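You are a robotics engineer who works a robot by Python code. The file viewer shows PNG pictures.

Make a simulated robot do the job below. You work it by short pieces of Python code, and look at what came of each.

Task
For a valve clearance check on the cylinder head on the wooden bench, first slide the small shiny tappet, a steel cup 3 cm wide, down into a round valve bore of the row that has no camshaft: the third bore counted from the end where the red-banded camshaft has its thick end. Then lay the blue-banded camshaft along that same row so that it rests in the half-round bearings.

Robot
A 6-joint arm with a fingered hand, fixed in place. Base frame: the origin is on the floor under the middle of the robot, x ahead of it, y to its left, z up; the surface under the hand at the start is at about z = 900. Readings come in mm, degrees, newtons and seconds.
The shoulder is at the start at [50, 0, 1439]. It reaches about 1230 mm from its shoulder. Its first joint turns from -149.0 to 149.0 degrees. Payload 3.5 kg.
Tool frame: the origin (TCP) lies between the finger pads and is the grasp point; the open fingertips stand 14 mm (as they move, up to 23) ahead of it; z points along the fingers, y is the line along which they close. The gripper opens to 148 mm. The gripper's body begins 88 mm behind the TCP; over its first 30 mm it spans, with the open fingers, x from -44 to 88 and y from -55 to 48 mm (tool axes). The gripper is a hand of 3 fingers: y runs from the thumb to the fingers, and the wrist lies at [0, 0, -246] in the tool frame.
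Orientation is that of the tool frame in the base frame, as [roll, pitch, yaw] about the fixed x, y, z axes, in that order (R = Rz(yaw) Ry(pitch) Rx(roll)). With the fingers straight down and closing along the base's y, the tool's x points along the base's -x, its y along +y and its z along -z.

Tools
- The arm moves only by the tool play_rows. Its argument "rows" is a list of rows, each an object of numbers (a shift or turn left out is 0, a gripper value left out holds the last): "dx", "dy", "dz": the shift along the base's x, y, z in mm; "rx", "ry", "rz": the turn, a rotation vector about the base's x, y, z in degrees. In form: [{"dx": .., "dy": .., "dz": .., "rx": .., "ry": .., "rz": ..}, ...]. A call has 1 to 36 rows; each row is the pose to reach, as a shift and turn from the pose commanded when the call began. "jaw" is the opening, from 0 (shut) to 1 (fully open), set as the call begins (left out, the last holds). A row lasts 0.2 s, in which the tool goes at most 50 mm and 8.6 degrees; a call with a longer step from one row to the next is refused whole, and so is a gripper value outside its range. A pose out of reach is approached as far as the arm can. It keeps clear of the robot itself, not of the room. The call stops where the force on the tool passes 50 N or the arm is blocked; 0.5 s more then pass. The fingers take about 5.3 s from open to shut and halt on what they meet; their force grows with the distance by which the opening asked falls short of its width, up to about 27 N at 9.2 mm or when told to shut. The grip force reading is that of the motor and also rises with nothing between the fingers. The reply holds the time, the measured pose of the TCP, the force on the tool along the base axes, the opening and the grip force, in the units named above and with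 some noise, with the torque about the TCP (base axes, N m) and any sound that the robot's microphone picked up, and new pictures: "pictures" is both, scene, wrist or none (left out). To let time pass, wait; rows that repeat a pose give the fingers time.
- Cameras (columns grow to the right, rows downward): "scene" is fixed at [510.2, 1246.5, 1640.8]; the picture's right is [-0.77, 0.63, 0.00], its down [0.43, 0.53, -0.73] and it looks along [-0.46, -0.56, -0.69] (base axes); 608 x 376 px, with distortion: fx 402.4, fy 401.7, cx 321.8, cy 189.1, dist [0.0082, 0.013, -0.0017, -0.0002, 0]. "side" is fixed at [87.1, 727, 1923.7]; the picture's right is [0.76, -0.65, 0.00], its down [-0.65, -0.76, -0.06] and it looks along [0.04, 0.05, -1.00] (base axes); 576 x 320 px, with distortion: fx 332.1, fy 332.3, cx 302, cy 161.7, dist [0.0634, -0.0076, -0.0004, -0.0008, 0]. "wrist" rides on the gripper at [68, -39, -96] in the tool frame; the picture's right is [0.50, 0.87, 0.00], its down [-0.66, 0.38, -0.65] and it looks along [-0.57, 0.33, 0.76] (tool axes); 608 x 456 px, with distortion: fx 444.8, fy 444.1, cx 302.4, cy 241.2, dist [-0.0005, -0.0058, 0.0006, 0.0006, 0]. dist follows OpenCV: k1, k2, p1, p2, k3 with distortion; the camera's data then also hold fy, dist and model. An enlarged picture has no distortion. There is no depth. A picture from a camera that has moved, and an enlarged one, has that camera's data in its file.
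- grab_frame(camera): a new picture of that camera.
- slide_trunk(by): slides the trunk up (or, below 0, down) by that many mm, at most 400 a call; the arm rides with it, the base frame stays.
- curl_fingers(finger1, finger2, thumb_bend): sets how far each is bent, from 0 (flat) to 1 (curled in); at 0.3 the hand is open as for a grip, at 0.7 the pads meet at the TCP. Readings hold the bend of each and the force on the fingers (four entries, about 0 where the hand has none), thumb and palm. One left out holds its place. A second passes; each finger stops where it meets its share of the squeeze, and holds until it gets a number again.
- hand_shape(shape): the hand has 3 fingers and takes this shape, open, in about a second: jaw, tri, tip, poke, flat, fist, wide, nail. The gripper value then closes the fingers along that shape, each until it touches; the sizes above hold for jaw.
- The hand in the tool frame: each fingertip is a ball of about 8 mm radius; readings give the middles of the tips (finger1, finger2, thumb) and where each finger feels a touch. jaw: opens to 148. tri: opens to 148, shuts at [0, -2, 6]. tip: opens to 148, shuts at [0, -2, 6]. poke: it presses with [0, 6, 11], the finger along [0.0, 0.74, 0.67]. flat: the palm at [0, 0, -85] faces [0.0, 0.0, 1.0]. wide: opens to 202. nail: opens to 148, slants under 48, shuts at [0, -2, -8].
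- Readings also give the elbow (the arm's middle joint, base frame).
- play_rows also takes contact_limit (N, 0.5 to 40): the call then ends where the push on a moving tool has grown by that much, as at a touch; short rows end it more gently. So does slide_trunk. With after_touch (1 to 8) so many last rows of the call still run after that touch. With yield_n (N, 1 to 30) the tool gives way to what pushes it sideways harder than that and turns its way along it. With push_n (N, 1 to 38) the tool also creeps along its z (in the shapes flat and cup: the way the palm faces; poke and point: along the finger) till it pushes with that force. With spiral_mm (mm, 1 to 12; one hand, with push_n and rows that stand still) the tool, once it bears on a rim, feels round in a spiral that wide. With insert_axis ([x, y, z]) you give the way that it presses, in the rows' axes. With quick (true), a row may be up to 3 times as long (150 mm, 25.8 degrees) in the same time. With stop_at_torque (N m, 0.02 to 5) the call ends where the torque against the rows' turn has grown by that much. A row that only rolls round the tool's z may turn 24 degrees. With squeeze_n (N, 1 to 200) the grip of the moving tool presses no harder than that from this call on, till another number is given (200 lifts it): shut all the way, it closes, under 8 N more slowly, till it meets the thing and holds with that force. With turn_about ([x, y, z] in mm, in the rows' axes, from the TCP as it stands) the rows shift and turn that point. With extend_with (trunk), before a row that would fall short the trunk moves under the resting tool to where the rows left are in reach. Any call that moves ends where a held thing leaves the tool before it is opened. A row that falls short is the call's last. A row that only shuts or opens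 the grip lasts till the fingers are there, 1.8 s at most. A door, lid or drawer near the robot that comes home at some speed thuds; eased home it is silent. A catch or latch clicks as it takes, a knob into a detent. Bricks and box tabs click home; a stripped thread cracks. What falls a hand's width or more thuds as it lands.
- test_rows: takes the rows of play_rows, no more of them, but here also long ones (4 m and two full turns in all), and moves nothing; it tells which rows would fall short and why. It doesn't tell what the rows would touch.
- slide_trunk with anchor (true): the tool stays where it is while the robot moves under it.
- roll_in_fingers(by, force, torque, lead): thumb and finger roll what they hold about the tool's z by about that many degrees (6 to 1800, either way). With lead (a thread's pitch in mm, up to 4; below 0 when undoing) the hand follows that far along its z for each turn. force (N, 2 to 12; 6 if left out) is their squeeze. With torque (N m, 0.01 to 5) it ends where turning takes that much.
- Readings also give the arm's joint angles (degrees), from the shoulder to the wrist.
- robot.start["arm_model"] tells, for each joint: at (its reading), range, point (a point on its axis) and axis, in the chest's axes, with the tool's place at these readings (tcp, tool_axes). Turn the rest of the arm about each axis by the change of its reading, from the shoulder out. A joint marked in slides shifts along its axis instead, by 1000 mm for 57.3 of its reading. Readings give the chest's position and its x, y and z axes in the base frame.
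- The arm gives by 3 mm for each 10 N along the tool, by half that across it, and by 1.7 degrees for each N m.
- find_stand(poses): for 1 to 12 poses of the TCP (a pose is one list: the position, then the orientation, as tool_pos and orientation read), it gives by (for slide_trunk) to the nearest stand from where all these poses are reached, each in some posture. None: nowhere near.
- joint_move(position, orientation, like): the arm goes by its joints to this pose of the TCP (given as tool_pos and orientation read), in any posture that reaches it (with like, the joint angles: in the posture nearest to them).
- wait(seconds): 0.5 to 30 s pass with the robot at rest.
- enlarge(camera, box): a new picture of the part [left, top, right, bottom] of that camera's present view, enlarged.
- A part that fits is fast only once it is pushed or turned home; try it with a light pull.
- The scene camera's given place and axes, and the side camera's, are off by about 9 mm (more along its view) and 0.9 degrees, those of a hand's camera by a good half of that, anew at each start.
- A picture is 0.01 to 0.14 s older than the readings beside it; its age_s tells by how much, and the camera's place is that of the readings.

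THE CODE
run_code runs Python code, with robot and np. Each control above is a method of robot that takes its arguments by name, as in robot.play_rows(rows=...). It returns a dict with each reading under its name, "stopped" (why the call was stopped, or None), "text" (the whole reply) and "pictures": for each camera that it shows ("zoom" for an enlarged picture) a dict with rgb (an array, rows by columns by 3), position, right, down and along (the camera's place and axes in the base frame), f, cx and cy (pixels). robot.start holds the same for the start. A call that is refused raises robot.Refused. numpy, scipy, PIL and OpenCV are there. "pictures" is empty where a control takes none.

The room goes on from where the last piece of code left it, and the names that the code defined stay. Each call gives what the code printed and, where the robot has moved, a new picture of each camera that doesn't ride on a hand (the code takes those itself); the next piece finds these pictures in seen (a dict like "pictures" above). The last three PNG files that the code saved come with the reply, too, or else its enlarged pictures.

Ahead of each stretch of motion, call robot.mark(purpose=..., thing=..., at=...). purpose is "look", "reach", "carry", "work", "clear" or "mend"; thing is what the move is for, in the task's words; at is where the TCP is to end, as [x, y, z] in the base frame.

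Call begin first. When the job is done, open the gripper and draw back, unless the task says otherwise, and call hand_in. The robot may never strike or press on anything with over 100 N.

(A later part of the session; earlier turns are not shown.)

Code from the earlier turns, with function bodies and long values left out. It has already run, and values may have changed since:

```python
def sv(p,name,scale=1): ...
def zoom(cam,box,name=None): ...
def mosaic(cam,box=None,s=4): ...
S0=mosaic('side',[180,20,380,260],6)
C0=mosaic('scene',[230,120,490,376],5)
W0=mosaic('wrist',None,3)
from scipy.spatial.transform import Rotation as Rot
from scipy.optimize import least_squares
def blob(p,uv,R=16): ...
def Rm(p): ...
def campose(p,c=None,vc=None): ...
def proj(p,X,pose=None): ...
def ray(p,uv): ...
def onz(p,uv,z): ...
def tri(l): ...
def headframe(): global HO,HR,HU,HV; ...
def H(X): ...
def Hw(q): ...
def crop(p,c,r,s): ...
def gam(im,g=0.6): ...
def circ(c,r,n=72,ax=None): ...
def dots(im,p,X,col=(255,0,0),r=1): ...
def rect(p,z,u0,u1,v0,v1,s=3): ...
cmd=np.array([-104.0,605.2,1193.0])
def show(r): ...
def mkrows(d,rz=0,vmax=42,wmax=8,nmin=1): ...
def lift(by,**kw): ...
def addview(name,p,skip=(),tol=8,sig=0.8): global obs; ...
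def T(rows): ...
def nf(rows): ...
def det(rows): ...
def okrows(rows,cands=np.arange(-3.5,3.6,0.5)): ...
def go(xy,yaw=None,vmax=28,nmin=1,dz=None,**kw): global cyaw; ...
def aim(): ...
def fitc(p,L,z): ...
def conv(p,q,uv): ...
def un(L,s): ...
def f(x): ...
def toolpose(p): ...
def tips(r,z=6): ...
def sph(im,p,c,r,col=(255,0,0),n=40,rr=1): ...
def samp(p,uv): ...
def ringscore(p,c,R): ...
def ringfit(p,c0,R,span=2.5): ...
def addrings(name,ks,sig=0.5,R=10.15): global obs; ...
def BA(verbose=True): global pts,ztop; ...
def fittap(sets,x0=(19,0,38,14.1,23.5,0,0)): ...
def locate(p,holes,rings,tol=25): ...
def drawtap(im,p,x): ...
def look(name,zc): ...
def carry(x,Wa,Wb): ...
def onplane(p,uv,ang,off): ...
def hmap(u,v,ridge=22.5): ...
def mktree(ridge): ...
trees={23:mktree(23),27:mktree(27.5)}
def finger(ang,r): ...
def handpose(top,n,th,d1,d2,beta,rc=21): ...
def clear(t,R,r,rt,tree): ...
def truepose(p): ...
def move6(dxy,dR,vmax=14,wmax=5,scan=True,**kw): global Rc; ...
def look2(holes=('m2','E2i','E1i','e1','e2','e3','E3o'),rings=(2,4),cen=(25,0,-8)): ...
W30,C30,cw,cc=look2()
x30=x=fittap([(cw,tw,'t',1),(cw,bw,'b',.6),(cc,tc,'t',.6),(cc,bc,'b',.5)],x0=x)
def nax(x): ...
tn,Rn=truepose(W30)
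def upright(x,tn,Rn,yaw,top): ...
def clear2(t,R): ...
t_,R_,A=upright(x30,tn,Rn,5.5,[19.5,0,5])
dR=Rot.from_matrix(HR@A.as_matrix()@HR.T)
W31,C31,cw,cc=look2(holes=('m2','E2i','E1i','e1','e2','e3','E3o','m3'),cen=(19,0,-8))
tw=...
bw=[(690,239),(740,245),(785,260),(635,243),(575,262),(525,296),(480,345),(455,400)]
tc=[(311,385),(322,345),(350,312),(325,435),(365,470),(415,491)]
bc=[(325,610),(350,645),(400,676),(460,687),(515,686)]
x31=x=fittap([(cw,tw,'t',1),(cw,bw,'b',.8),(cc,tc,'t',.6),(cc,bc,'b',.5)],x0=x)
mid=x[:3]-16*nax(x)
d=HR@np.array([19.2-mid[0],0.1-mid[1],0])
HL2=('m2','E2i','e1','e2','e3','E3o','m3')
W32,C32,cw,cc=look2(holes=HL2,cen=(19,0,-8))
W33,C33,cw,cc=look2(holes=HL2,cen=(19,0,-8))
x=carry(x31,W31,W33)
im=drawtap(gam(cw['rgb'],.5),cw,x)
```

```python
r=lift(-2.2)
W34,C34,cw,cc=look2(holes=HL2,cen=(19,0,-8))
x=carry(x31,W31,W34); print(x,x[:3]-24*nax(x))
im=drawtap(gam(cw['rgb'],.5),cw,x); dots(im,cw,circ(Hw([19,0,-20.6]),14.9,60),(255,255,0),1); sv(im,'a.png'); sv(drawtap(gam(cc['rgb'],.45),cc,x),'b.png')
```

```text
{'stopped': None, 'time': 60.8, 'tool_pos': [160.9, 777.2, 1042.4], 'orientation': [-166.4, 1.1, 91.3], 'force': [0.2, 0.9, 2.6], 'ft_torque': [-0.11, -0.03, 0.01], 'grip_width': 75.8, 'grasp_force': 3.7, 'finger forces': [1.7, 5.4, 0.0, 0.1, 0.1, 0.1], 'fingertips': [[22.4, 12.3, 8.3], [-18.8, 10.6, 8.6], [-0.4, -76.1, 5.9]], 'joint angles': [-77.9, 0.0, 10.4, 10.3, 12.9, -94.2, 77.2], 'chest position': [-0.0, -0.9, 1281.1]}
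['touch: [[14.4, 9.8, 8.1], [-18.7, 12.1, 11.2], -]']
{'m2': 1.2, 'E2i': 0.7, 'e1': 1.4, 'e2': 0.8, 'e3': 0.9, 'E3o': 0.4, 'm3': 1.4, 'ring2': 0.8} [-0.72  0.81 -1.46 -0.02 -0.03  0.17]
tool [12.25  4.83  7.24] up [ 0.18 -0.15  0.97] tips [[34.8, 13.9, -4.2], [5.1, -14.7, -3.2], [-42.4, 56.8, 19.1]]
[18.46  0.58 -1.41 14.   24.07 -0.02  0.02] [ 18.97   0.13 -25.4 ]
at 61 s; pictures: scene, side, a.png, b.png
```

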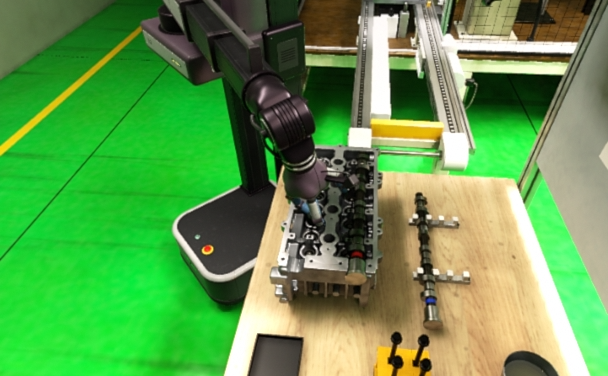

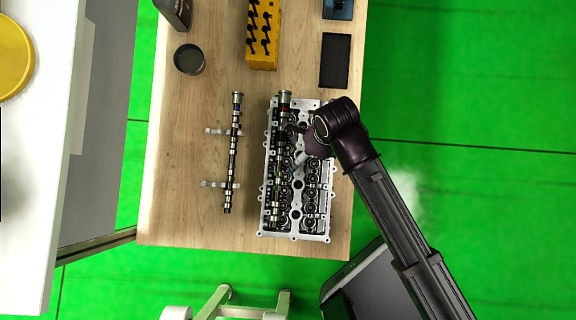

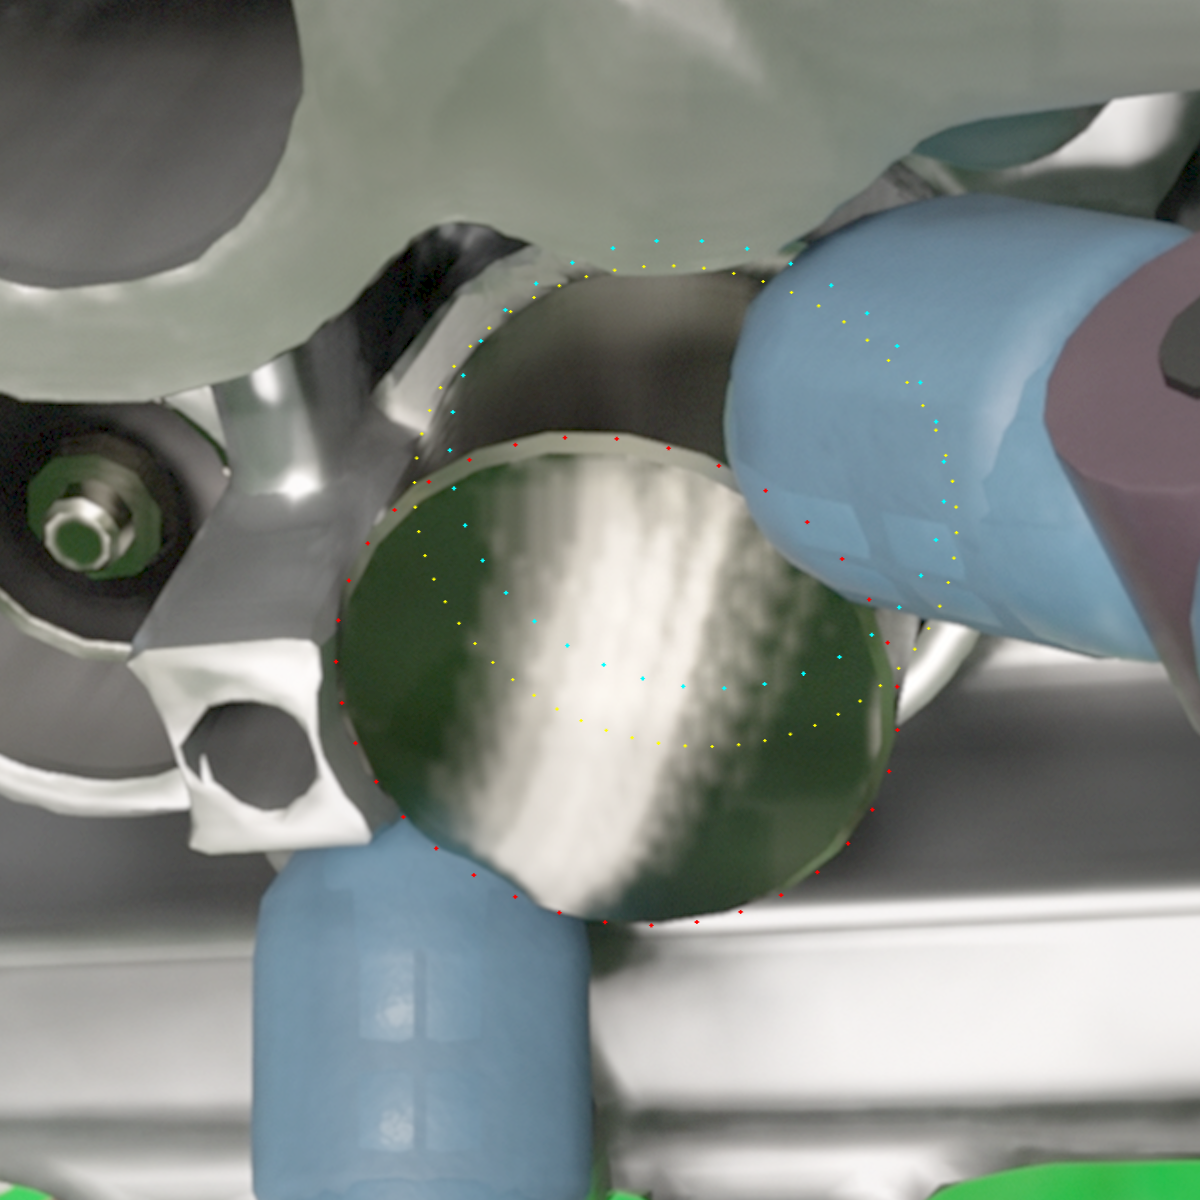

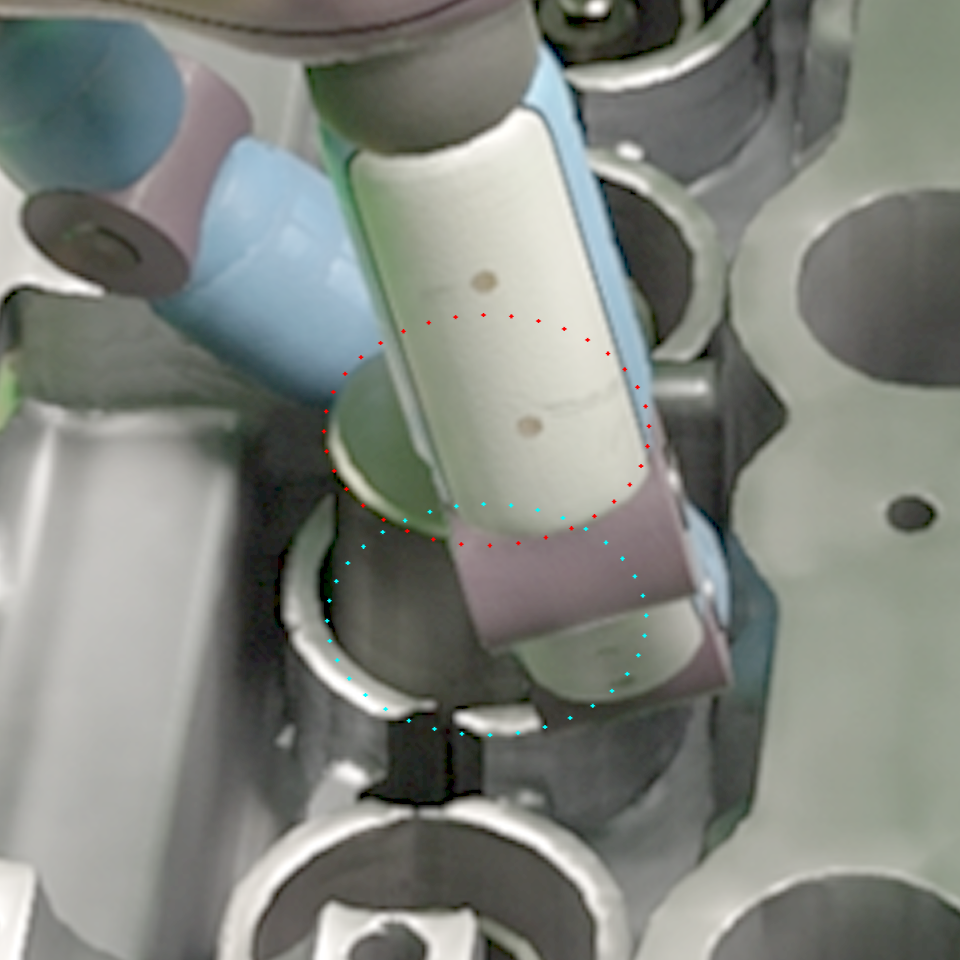

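```python
r=lift(1.6)
W35,C35,cw,cc=look2(holes=HL2,cen=(19,0,-8))
x=carry(x31,W31,W35); print(x,x[:3]-24*nax(x))
im=drawtap(gam(cw['rgb'],.5),cw,x); dots(im,cw,circ(Hw([19,0,-20.6]),14.9,60),(255,255,0),1); sv(im,'a.png'); sv(drawtap(gam(cc['rgb'],.4),cc,x),'b.png')
```

```text
{'stopped': None, 'time': 61.6, 'tool_pos': [160.4, 778.1, 1045.5], 'orientation': [-166.4, 1.1, 91.3], 'force': [0.7, -0.3, -0.1], 'ft_torque': [0.0, 0.01, 0.0], 'grip_width': 75.7, 'grasp_force': 0.5, 'finger forces': [0.9, 1.1, 0.1, 0.0, 0.1, 0.0], 'fingertips': [[22.4, 12.3, 8.3], [-19.7, 10.1, 9.8], [-0.4, -76.1, 5.9]], 'joint angles': [-77.9, 0.0, 10.4, 10.3, 12.9, -94.2, 77.2], 'chest position': [0.5, 0.4, 1284.3]}
['touch: [[15.3, 9.9, 8.4], [-12.4, 9.3, 8.6], -]']
{'m2': 1.3, 'E2i': 0.8, 'e1': 1.4, 'e2': 0.6, 'e3': 0.9, 'E3o': 0.4, 'm3': 1.3, 'ring2': 0.8} [ 0.32  0.12 -0.82 -0.02  0.02  0.15]
tool [12.47  4.83  8.76] up [ 0.18 -0.15  0.97] tips [[35.0, 13.9, -2.6], [4.2, -14.8, -2.7], [-42.1, 56.8, 20.7]]
[18.69  0.58  0.1  14.   24.07 -0.02  0.02] [ 19.21   0.15 -23.89]
at 62 s; pictures: scene, side, a.png, b.png
```

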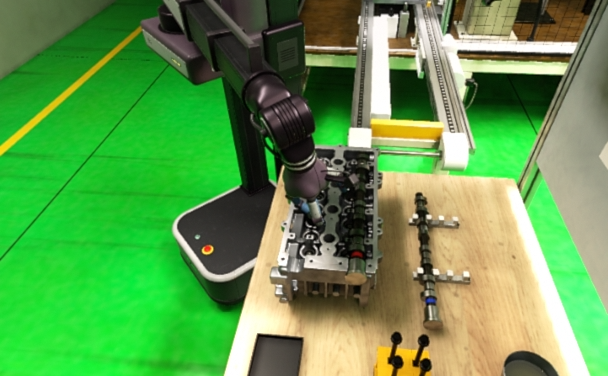

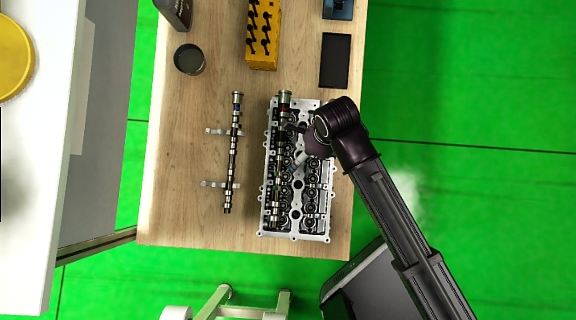

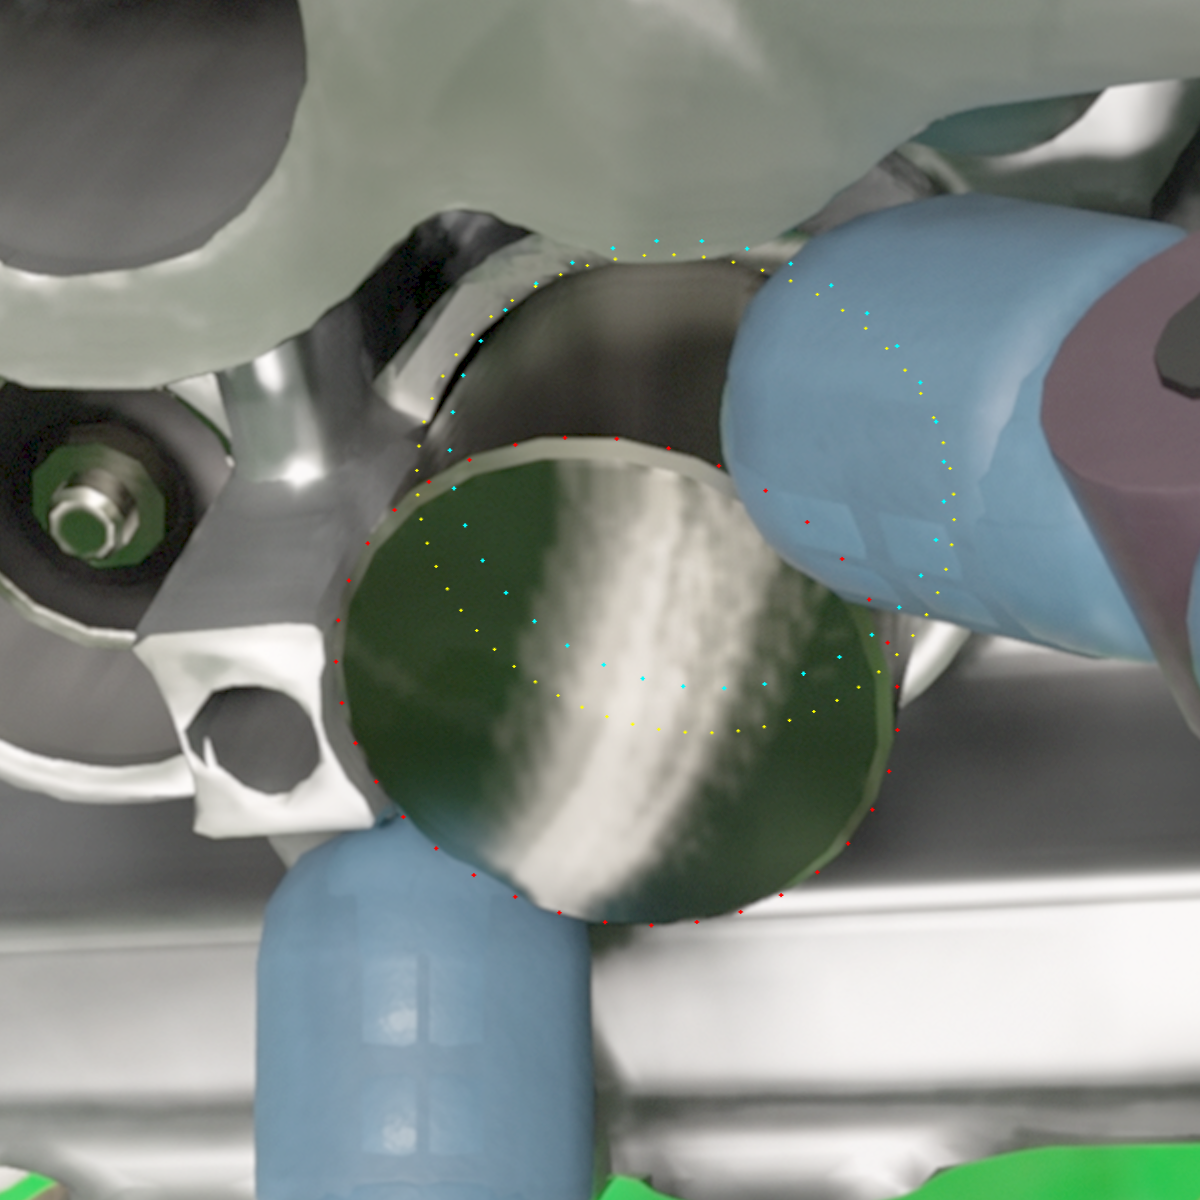

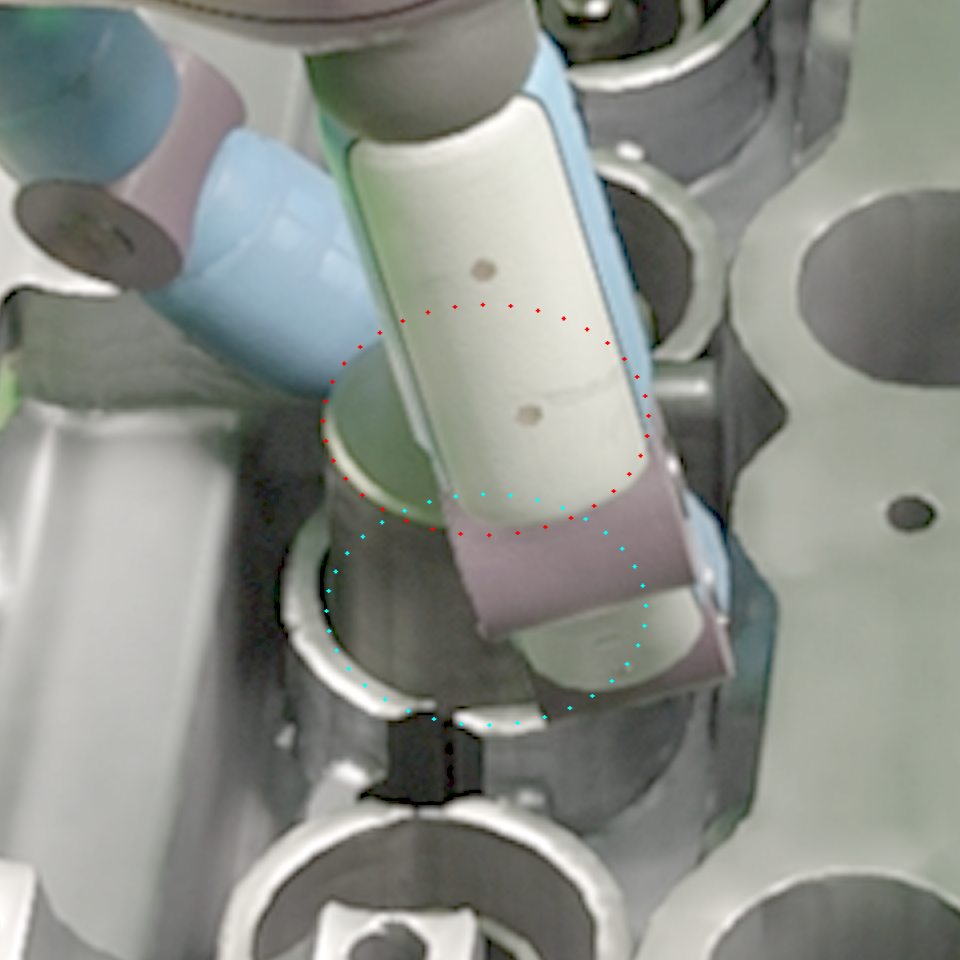

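```python
r=show(robot.curl_fingers(finger1=0.592,finger2=0.61))
W36,C36,cw,cc=look2(holes=HL2,cen=(19,0,-14))
im=gam(cw['rgb'],.55); dots(im,cw,circ(Hw([19,0,-20.6]),14.9,60),(255,255,0),1); sv(im,'a.png'); sv(gam(cc['rgb'],.5),'b.png')
```

```text
{'stopped': None, 'time': 63.1, 'tool_pos': [160.5, 778.2, 1045.5], 'orientation': [-166.4, 1.1, 91.3], 'force': [0.1, 0.6, 0.9], 'ft_torque': [-0.01, -0.03, -0.02], 'grip_width': 77.0, 'grasp_force': 0.3, 'finger forces': [0.0, 1.2, 0.0, 0.0, 0.0, 0.1], 'fingertips': [[23.1, 12.5, 8.7], [-20.9, 11.3, 6.8], [-0.4, -76.1, 5.9]], 'joint angles': [-77.9, 0.0, 10.4, 10.3, 12.9, -94.2, 77.2], 'chest position': [0.5, 0.4, 1284.3]}
['mean force: [-0.53, 0.2, 0.51]', 'touch: [-, [-29.8, 19.3, 5.7], -]']
{'m2': 1.1, 'E2i': 1.1, 'e1': 2.1, 'e2': 0.9, 'e3': 1.0, 'E3o': 0.3, 'm3': 1.1, 'ring2': 0.9} [ 0.43  0.12 -0.9   0.01  0.05  0.17]
tool [12.75  4.93  8.87] up [ 0.18 -0.15  0.97] tips [[35.9, 14.4, -2.9], [5.0, -16.8, 0.1], [-41.9, 56.9, 20.8]]
at 63 s; pictures: scene, side, a.png, b.png
```

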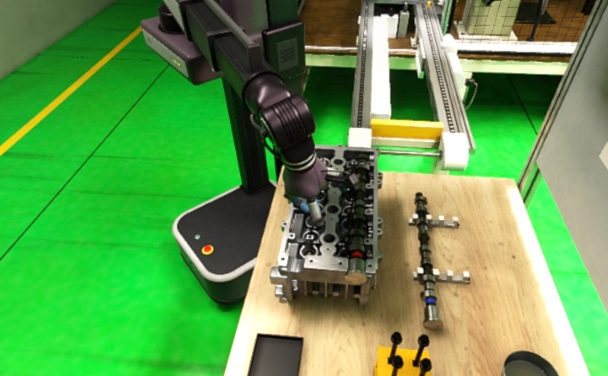

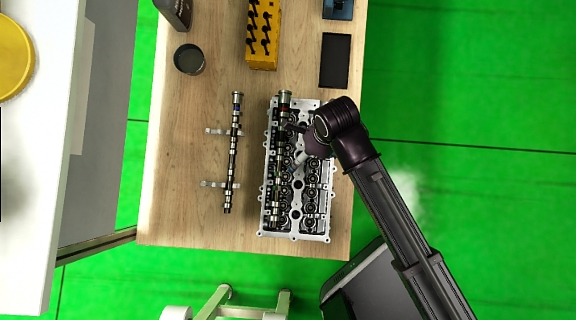

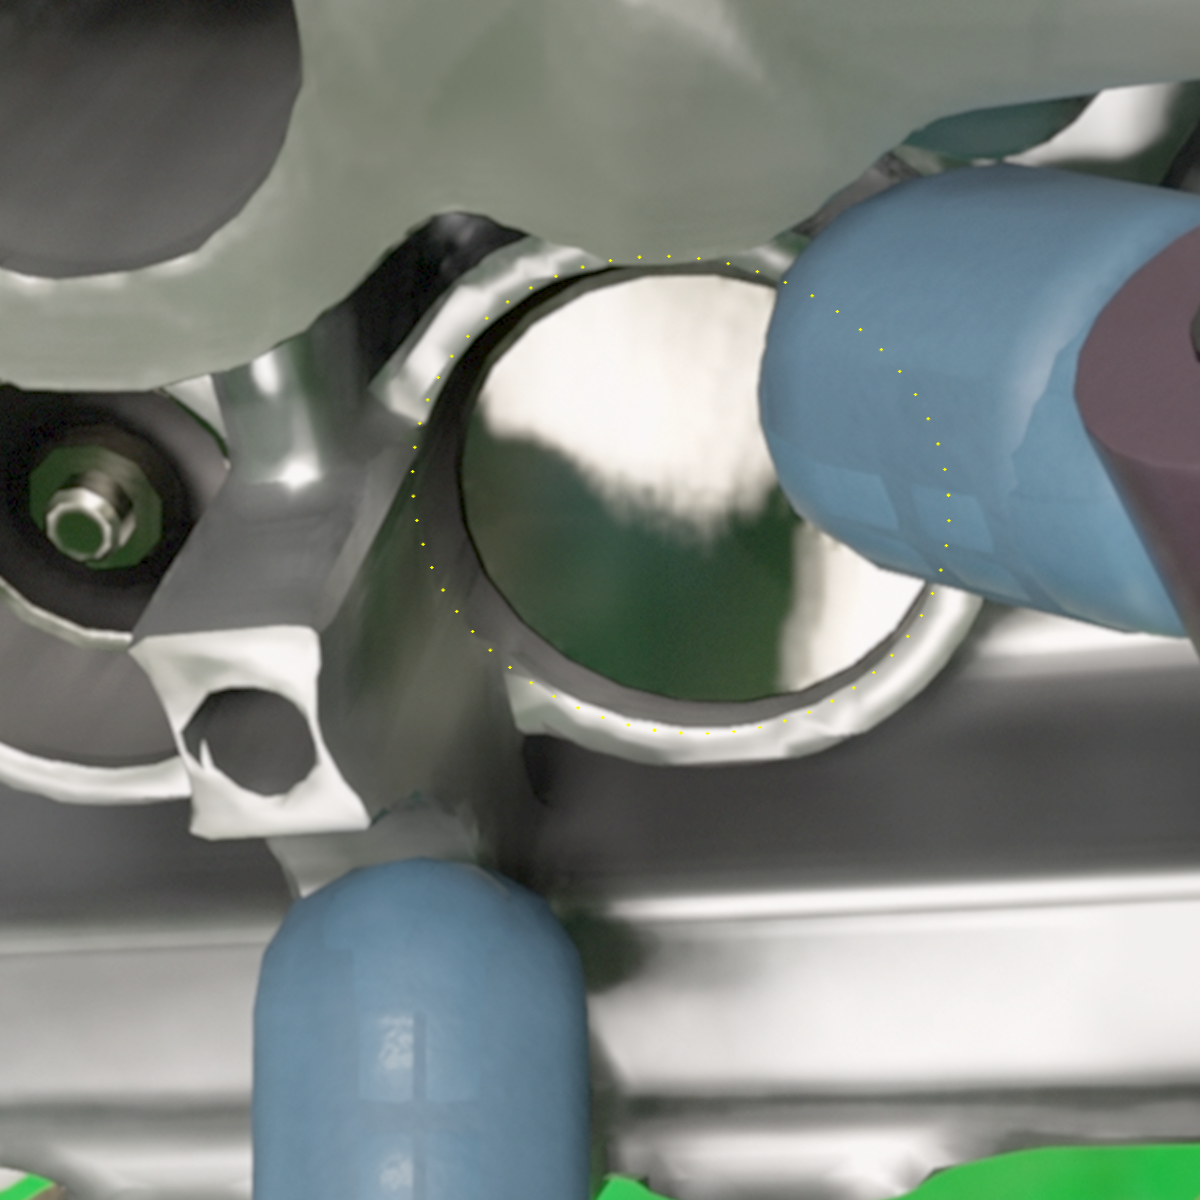

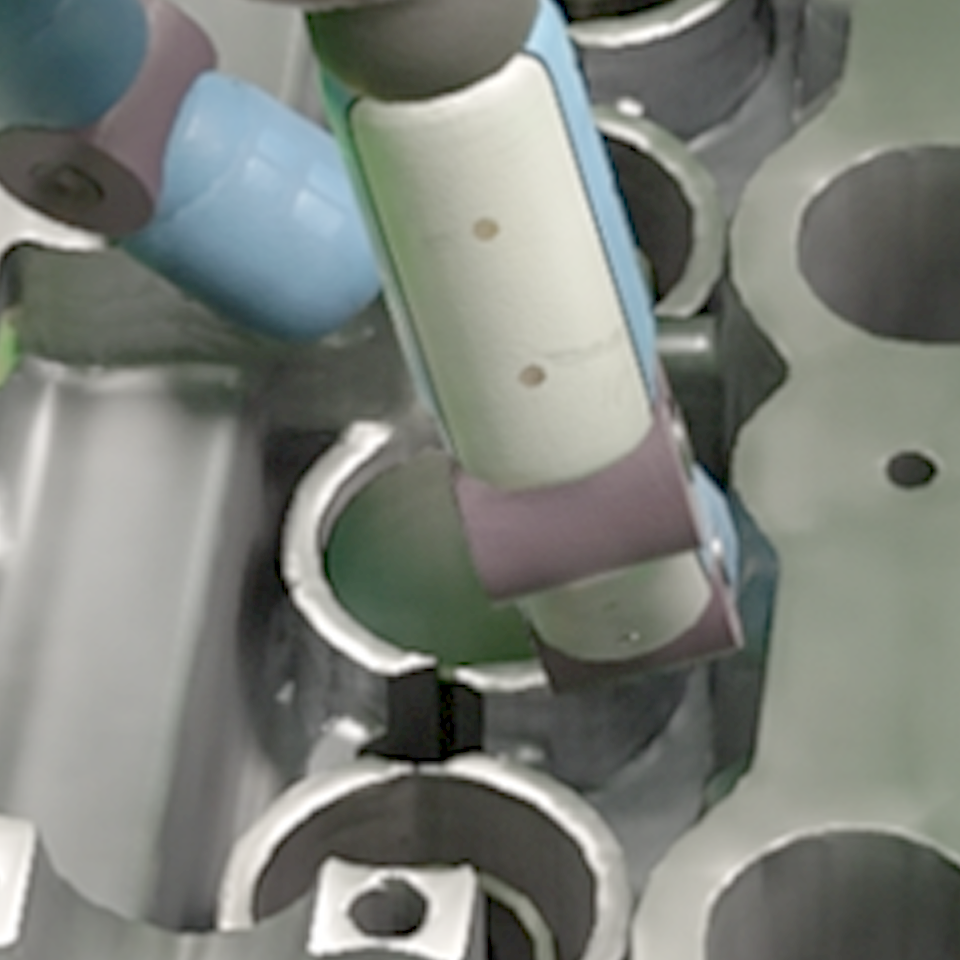

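```python
x=fittap([(cw,[(462,455),(470,400),(495,350),(533,310),(585,280),(466,520),(490,580),(530,630),(585,670),(650,694),(720,703),(790,696),(850,670),(895,630),(922,588)],'t',1),(cc,[(325,555),(335,515),(370,478),(410,458),(445,452)],'t',.6)],x0=(19,0,-23,14,24,0,0))
tn,Rn=truepose(W36); print('touch',tn+Rn@np.array([-29.8,19.3,5.7]))
a=crop(C0,(1010,990),90,4); b=crop(S0,(348,480),90,4); c=crop(C0,(632,745),90,4); d_=crop(S0,(628,480),90,4)
sv(np.vstack([np.hstack([gam(a['rgb']),gam(b['rgb'])]),np.hstack([gam(c['rgb']),gam(d_['rgb'])])]),'a.png')
print('rack',H(tri([(S0,(292,673)),(C0,(1030,759)),(W0,(1635,852))])[0]),H(tri([(S0,(330,994)),(C0,(925,481)),(W0,(1566,530))])[0]))
sv(np.vstack([rect(S0,-114,-60,100,205,305,8),rect(S0,-105,-60,100,205,305,8)]),'b.png')
```

```text
top [ 19.79  -0.27 -22.1 ] R,H [13.67 23.86] tilt deg [-1.95  2.93] bottom [ 20.6   -1.49 -45.95] max 0.17
touch [  4.63 -28.82  -0.54]
rack [  59.87  263.37 -106.2 ] [ -99.6   229.75 -105.78]
at 63 s; pictures: a.png, b.png
```

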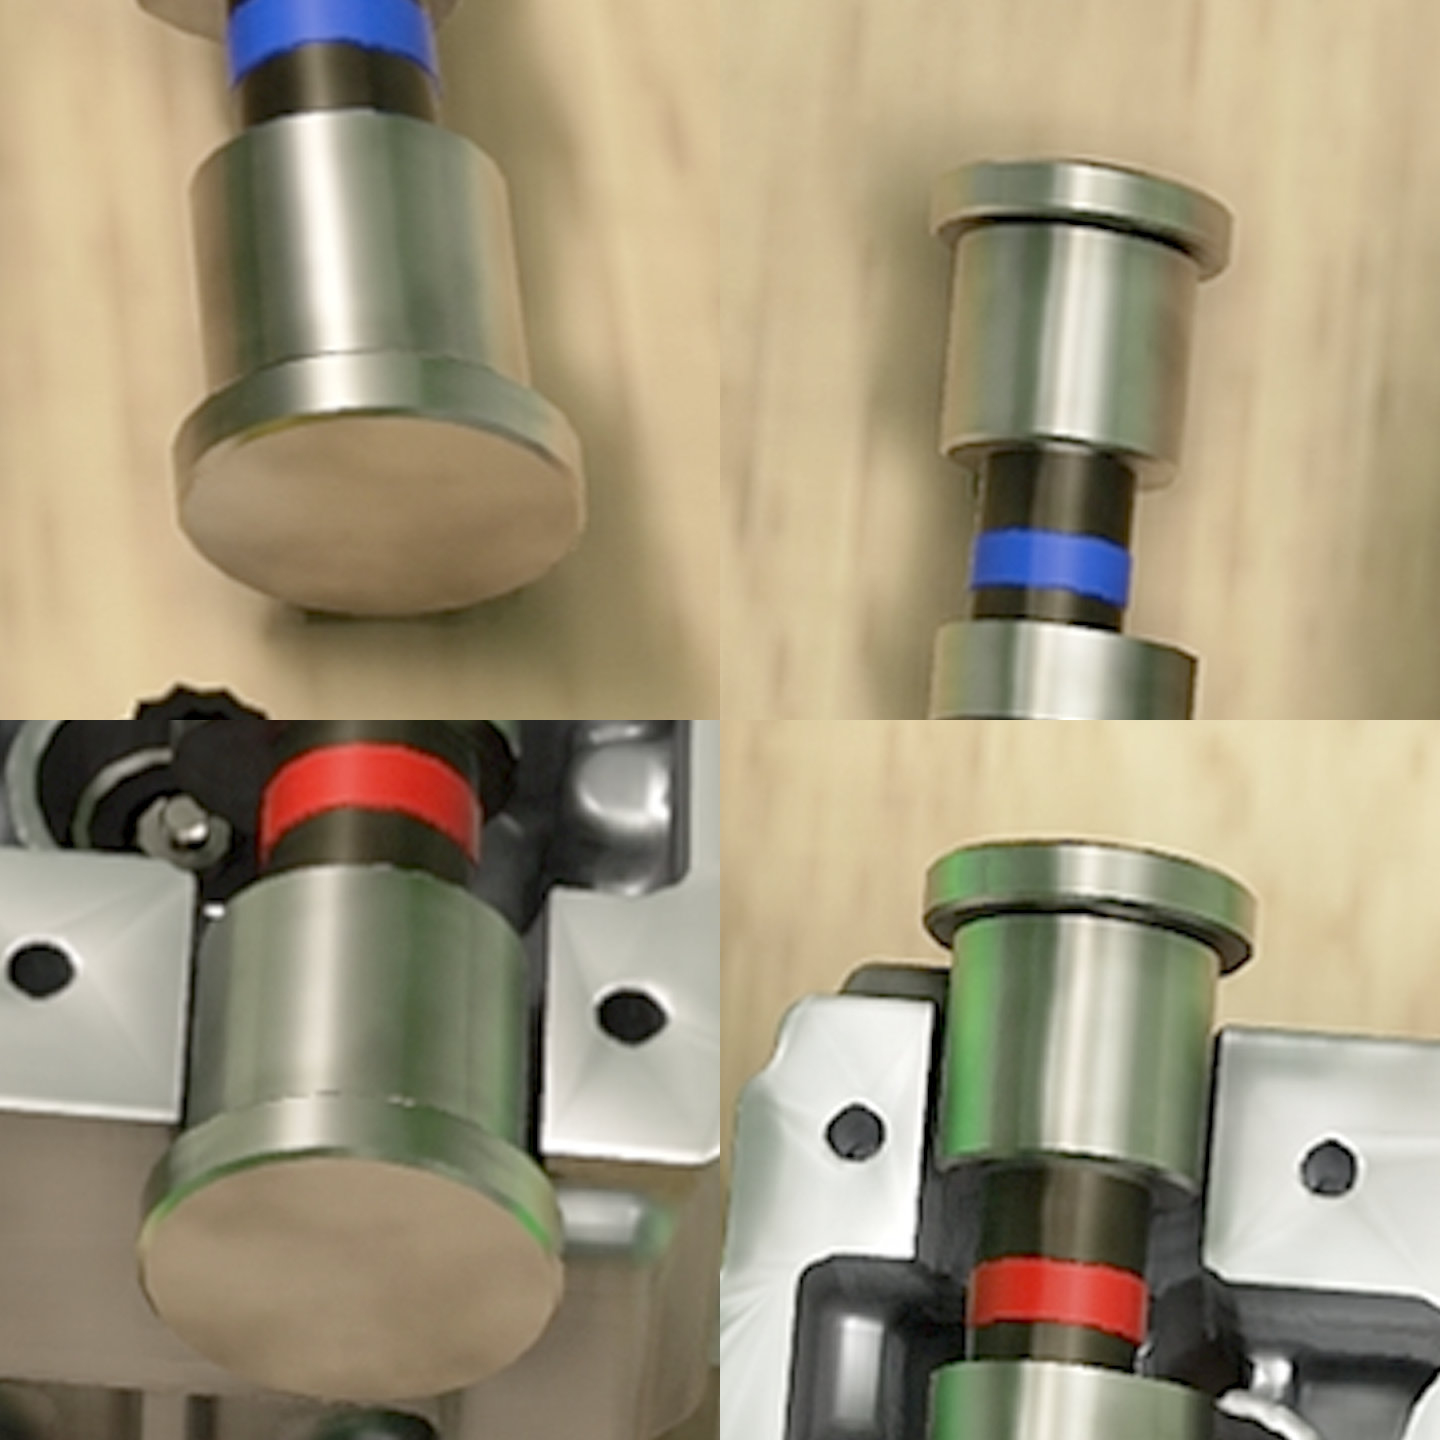

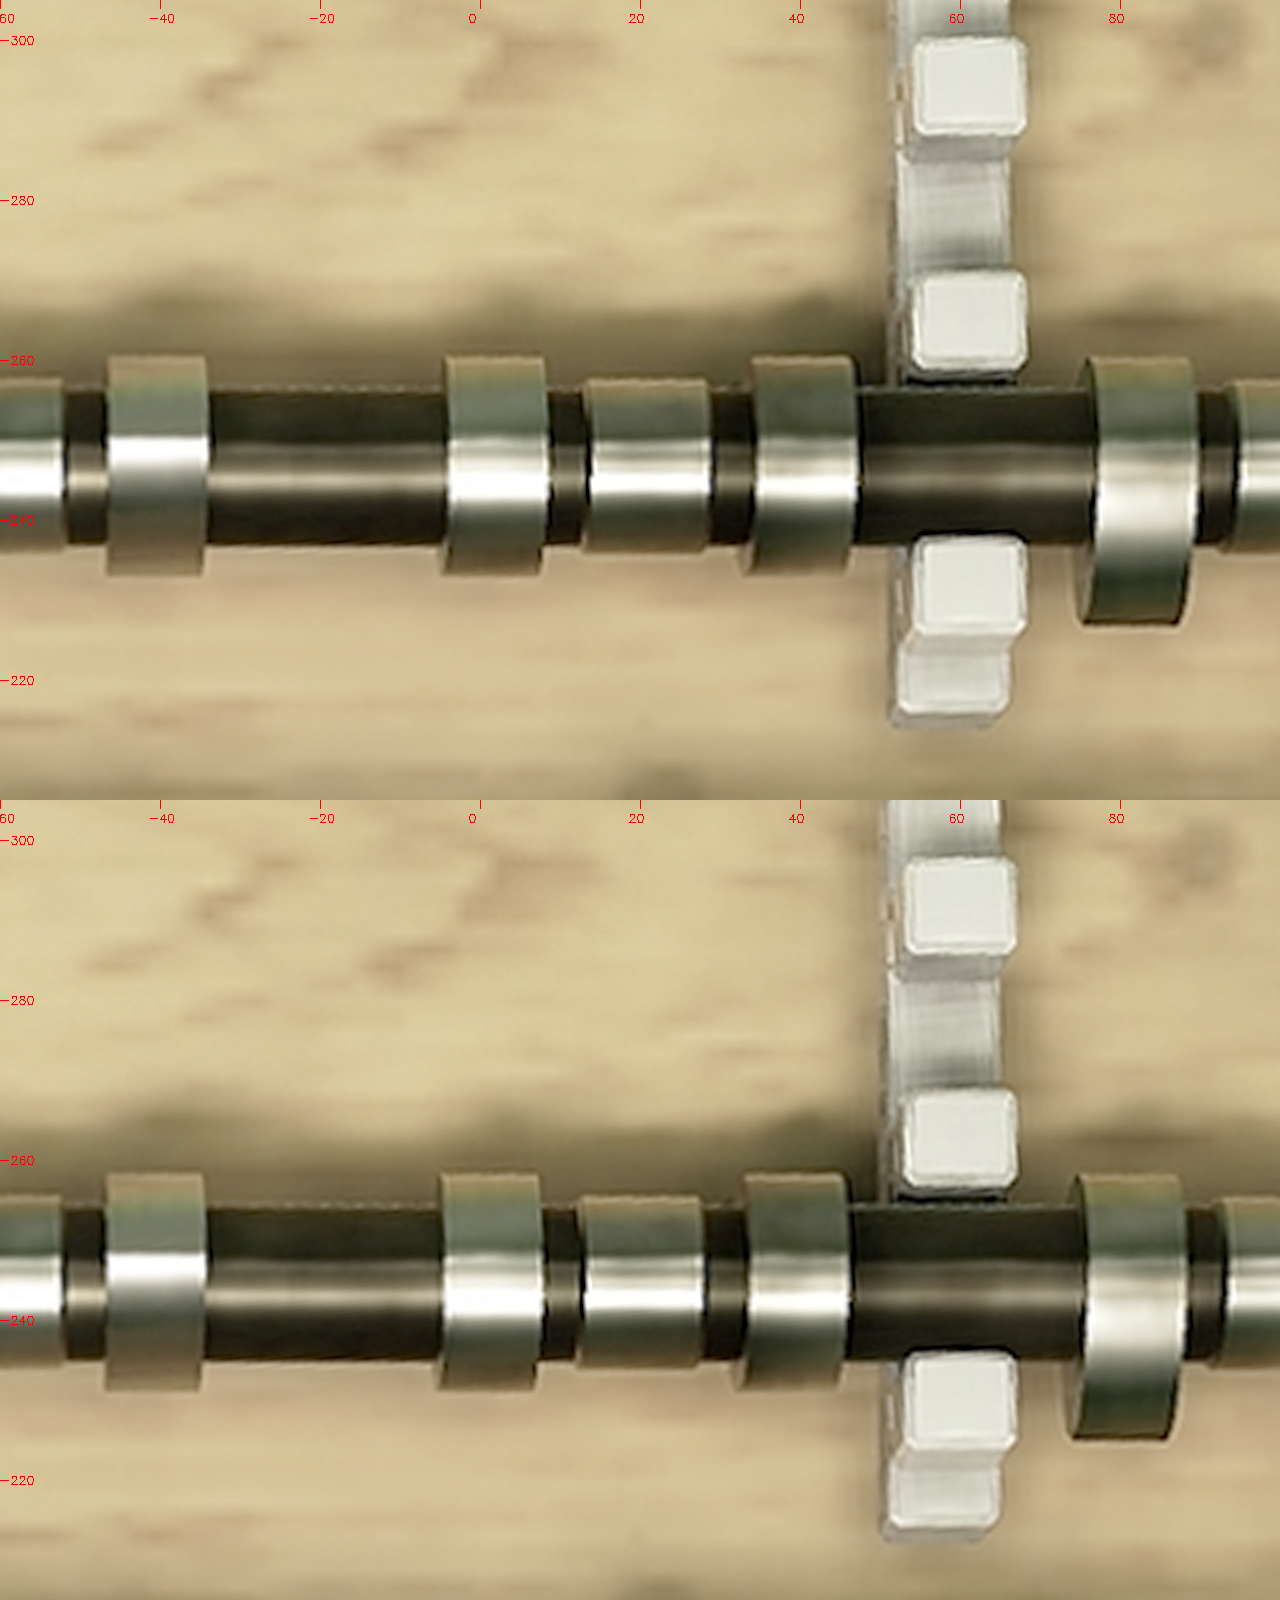

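```python
def onu(p,uv,u):
    t,d=ray(p,uv); t=H(t); d=d@HR; return t+d*(u-t[0])/d[0]
def endfit(sets,x0):
    def f(x):
        out=[]
        C=Hw(circ(x[:3],x[3],720,[1,0,0]))
        for p,L in sets:
            P=proj(p,C)
            for uv in L: out.append(np.sort(np.linalg.norm(P-uv,axis=1))[0])
        return np.array(out)
    s=least_squares(f,x0,diff_step=1e-3); print(s.x,s.fun.max()); return s.x
eb=endfit([(a,[(176,505),(230,435),(380,406),(520,435),(586,510),(530,580),(385,616),(240,580)]),(b,[(x-720,y) for x,y in [(932,190),(975,165),(1060,159),(1150,168),(1232,210)]])],[185,246,-114,19])
er=endfit([(c,[(x,y-720) for x,y in [(137,1265),(190,1182),(345,1146),(500,1190),(563,1275),(500,1365),(350,1399),(195,1352)]]),(d_,[(x-720,y-720) for x,y in [(926,875),(975,845),(1070,840),(1170,852),(1257,905)]])],[170,93,1,19])
print('shift blue->empty seat (red u)',er[0]-eb[0],-18-eb[1],er[2]-eb[2])
sv(np.vstack([rect(S0,er[2],-215,185,70,118,4.5),rect(S0,eb[2],-215+eb[0]-er[0],185+eb[0]-er[0],222,270,4.5),rect(W0,eb[2],-215+eb[0]-er[0],185+eb[0]-er[0],222,270,4.5),rect(S0,0,-215,185,-50,10,4.5)]),'a.png')
# room at the rack and in the head; frame: origin on the shaft's axis at the journal's middle
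def shaftpose(tilt,du,ya=-7.5,za=5.3):
    R=Rot.from_euler('x',-tilt,degrees=True).as_matrix()@np.diag([-1.,1,-1])
    return np.array([du,0,0])-R@np.array([0,ya,za]),R
def boxd(P,lo,hi): return np.linalg.norm(np.maximum(np.maximum(np.array(lo)-P,P-np.array(hi)),0),axis=1).min()
J=20.8
for tilt in (-10,0,10,20,27):
    for du in (-6,-4):
        t_,R_=shaftpose(tilt,du); o=[]
        for rr in (24,29):
            P=finger(150,rr)@R_.T+t_
            o.append([boxd(P,[53-J,v0,-30],[67-J,v0+12,8.5])-8 for v0 in (11,40)]+[boxd(P,[53-J,-30,-30],[67-J,90,-9.7])-8])
        print('rack',tilt,du,np.round(o,1).tolist())
for tilt in (20,24,27,30):
    for zc in (2,0,-1):
        t_,R_=shaftpose(tilt,-5.5); t_=t_+[3.5,-18,zc]
        print('head',tilt,zc,clear(t_,R_,24,24,trees[22]),'open',clear(t_,R_,28,28,trees[22]))
```

```text
[ 182.41  245.99 -110.45   19.  ] 6.4255001907617695
[168.3   93.45  -0.18  18.85] 2.8753627499226884
shift blue->empty seat (red u) -14.10151375510577 -263.9948190671555 110.27776100638863
rack -10 -6 [[3.0, 12.8, 13.4], [0.5, 10.4, 10.3]]
rack -10 -4 [[1.5, 12.2, 11.8], [-1.1, 9.8, 9.0]]
rack 0 -6 [[1.0, 8.2, 11.4], [-0.9, 6.3, 7.9]]
rack 0 -4 [[-0.6, 7.8, 9.8], [-2.4, 5.9, 6.3]]
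rack 10 -6 [[0.2, 3.7, 9.1], [-0.6, 1.5, 5.7]]
rack 10 -4 [[-1.2, 3.1, 7.5], [-1.9, 1.5, 4.1]]
rack 20 -6 [[1.0, -0.7, 6.4], [-0.1, -2.9, 3.3]]
rack 20 -4 [[-0.5, -1.2, 5.0], [-1.6, -2.9, 1.7]]
rack 27 -6 [[1.2, -4.5, 4.2], [-0.1, -6.4, 1.3]]
rack 27 -4 [[-0.3, -4.9, 2.8], [-1.7, -6.4, -0.2]]
head 20 2 [ 4.9   4.91 -1.  ] open [3.78 3.77 0.36]
head 20 0 [ 3.55  3.55 -3.  ] open [ 2.52  2.52 -1.64]
head 20 -1 [ 2.95  2.95 -3.99] open [ 1.82  1.82 -2.64]
head 24 2 [3.07 3.08 0.07] open [1.96 1.96 1.7 ]
head 24 0 [ 1.92  1.93 -1.92] open [ 0.62  0.62 -0.3 ]
head 24 -1 [ 1.45  1.46 -2.92] open [ 0.06  0.06 -1.3 ]
head 27 2 [1.9  1.91 0.88] open [0.59 0.59 2.69]
head 27 0 [ 0.82  0.82 -1.12] open [-0.52 -0.52  0.69]
head 27 -1 [ 0.11  0.11 -2.12] open [-0.93 -0.93 -0.31]
head 30 2 [0.76 0.76 1.65] open [-0.54 -0.54  3.65]
head 30 0 [-0.67 -0.66 -0.35] open [-1.82 -1.82  1.65]
head 30 -1 [-1.27 -1.27 -1.35] open [-2.54 -2.54  0.65]
at 63 s; pictures: a.png
```

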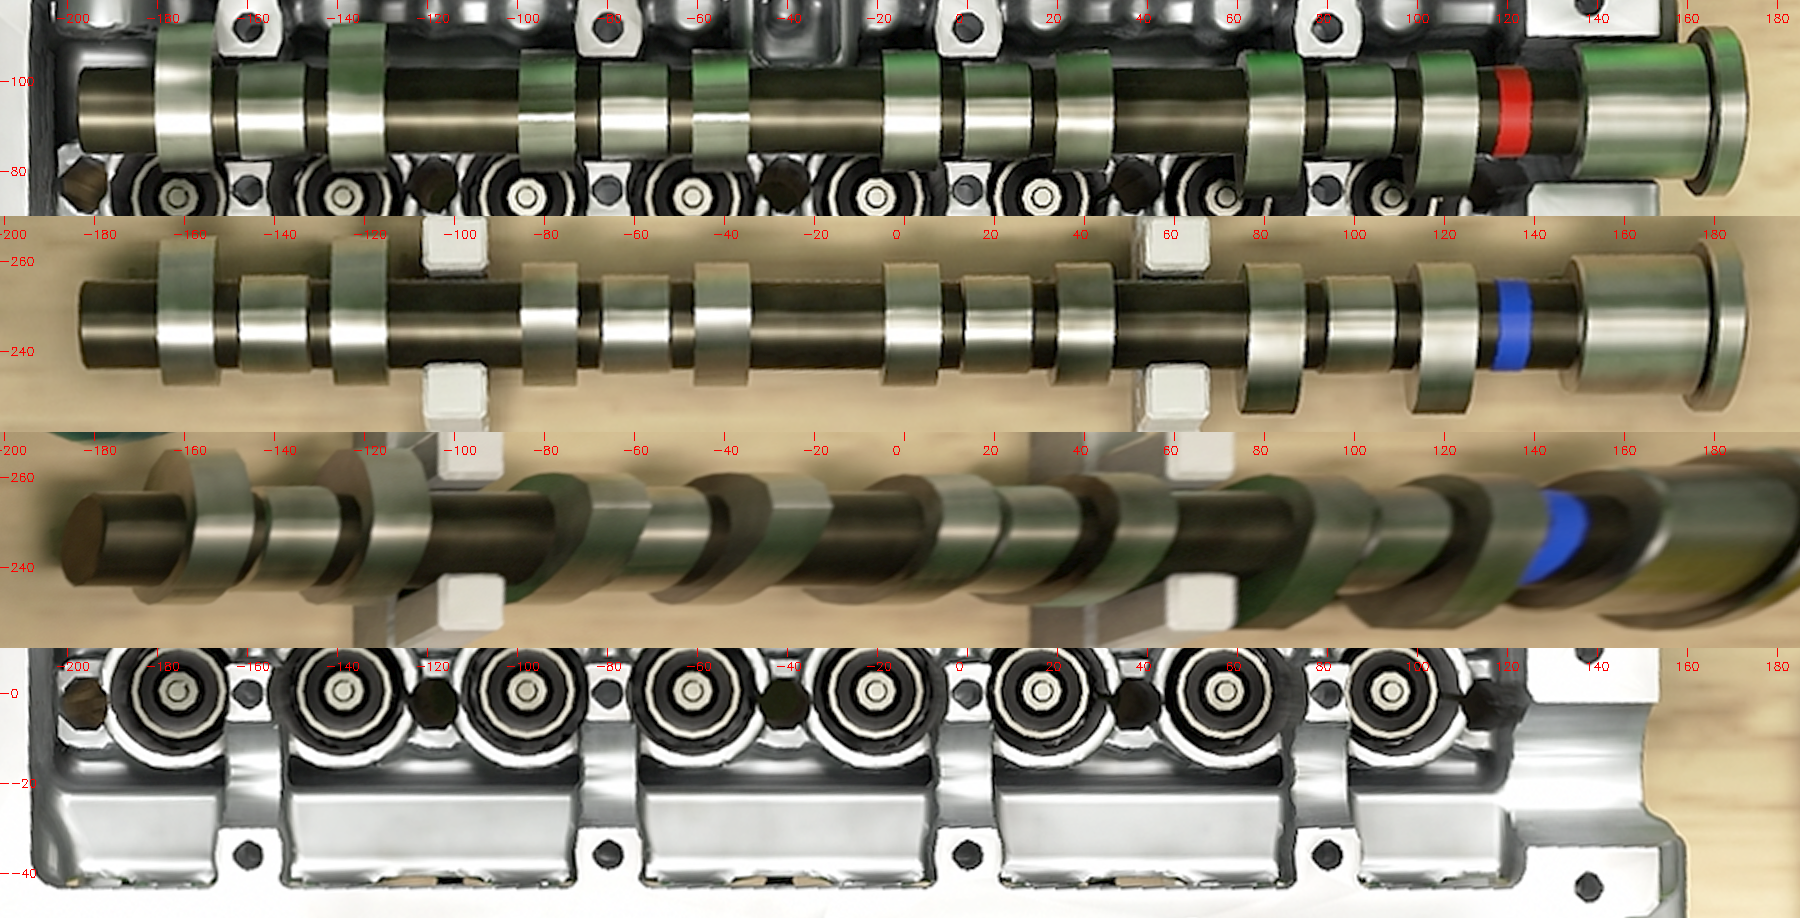

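```python
def endfit(sets,x0):
    def f(x):
        out=[]
        C=Hw(circ(x[:3],x[3],120,[1,0,0]))
        for p,L in sets:
            P=proj(p,C); A=P; B=np.roll(P,1,0); D=B-A
            for uv in L:
                s=np.clip(((uv-A)*D).sum(1)/(D*D).sum(1),0,1); out.append(np.linalg.norm(A+D*s[:,None]-uv,axis=1).min())
        return np.array(out)
    s=least_squares(f,x0); print(s.x,s.fun.max()); return s.x
eb=endfit([(a,[(176,505),(230,435),(380,406),(520,435),(586,510),(530,580),(385,616),(240,580)]),(b,[(x-720,y) for x,y in [(932,190),(975,165),(1060,159),(1150,168),(1232,210)]])],[185,246,-114,19])
er=endfit([(c,[(x,y-720) for x,y in [(137,1265),(190,1182),(345,1146),(500,1190),(563,1275),(500,1365),(350,1399),(195,1352)]]),(d_,[(x-720,y-720) for x,y in [(926,875),(975,845),(1070,840),(1170,852),(1257,905)]])],[170,93,0,19])
SA=np.array([20.6,246.4,-113.5])
tg,Rg=shaftpose(-8,-6.5); tg=tg+SA; print(tg,Hw(tg))
tn,Rn=truepose(W36)
robot.mark(purpose='clear',thing='tappet',at=[float(v) for v in Hw(tn+[0,0,46])])
r=lift(48)
robot.mark(purpose='reach',thing='blue-banded camshaft',at=[float(v) for v in Hw(tg)])
dR=Rot.from_matrix(HR@Rg@Rn.T@HR.T); d=HR@(tg-tn); print(dR.as_rotvec(degrees=True),d)
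r=move6(d[:2],dR,vmax=26,wmax=8,jaw=41/148,squeeze_n=200)
```

```text
[ 182.43  246.   -110.49   19.  ] 6.295275726225579
[168.34  93.47  -0.14  18.86] 3.099713591971322
[  14.1   253.09 -107.21] [-14.63 953.35 931.58]
{'stopped': None, 'time': 64.2, 'tool_pos': [160.8, 778.2, 1092.5], 'orientation': [-166.4, 1.1, 91.3], 'force': [0.0, -0.7, 0.4], 'ft_torque': [0.0, -0.01, -0.01], 'grip_width': 79.0, 'grasp_force': 0.0, 'finger forces': [0.1, 0.0, 0.0, 0.0, 0.0, 0.0], 'fingertips': [[23.9, 14.2, 6.1], [-21.9, 12.4, 6.1], [-0.4, -76.1, 5.9]], 'joint angles': [-77.9, 0.0, 10.4, 10.3, 12.9, -94.1, 77.2], 'chest position': [-0.2, 0.0, 1330.7]}
[ 25.68  -8.74 132.03] [-174.54  176.42 -116.08]
ok [-1.5 -1.  -0.5  0.   0.5] dz -0.5 rows 26
{'stopped': None, 'time': 69.9, 'tool_pos': [-12.8, 952.8, 1086.8], 'orientation': [172.4, 0.1, -135.1], 'force': [-0.5, 0.3, -0.6], 'ft_torque': [-0.01, -0.03, -0.01], 'grip_width': 42.1, 'grasp_force': 0.0, 'finger forces': [0.1, 0.0, 0.0, 0.1, 0.1, 0.0], 'fingertips': [[23.9, 14.2, 6.1], [-24.2, 14.0, 6.2], [0.6, -28.8, 6.1]], 'joint angles': [-92.5, 0.0, 14.1, 14.0, 5.2, -84.4, -42.7], 'chest position': [-0.2, 0.0, 1330.9]}
["joints allow a turn about the tool's z of: [210.0, -130.0]"]
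at 70 s; pictures: scene, side
```

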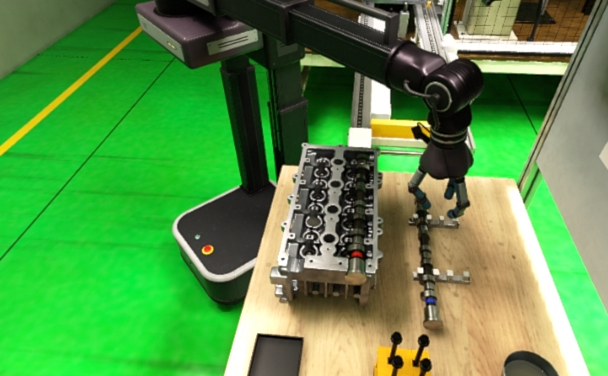

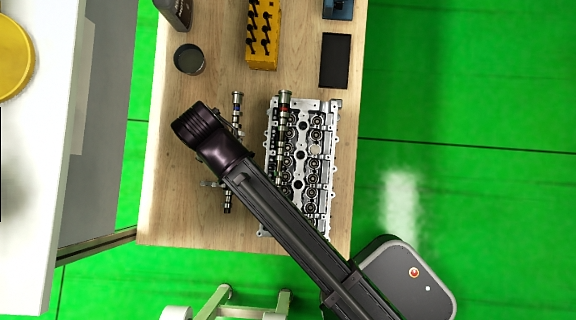

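```python
S1=mosaic('side',[215,80,350,200],6)
sv(np.vstack([rect(S1,0,-80,200,-60,275,3.5)]),'a.png')
W40=mosaic('wrist',None,3); W40['rd']=r
def shaftdots(im,p,o,ax=(1,0,0),col=(255,0,0),rr=1.5):
    ax=np.array(ax,float); ax/=np.linalg.norm(ax)
    for du,R in SH:
        dots(im,p,Hw(circ(np.array(o)+ax*du,R,28,ax)),col,rr)
    return im
SH=[(-203.6,9.7),(128.5,15),(163.2,19)]+[(k+s,10.7) for k in (-160,-80,0,80) for s in (-7.5,7.5)]
sv(shaftdots(gam(W40['rgb'],.7),W40,SA),'b.png')
```

```text
at 70 s; pictures: a.png, b.png
```

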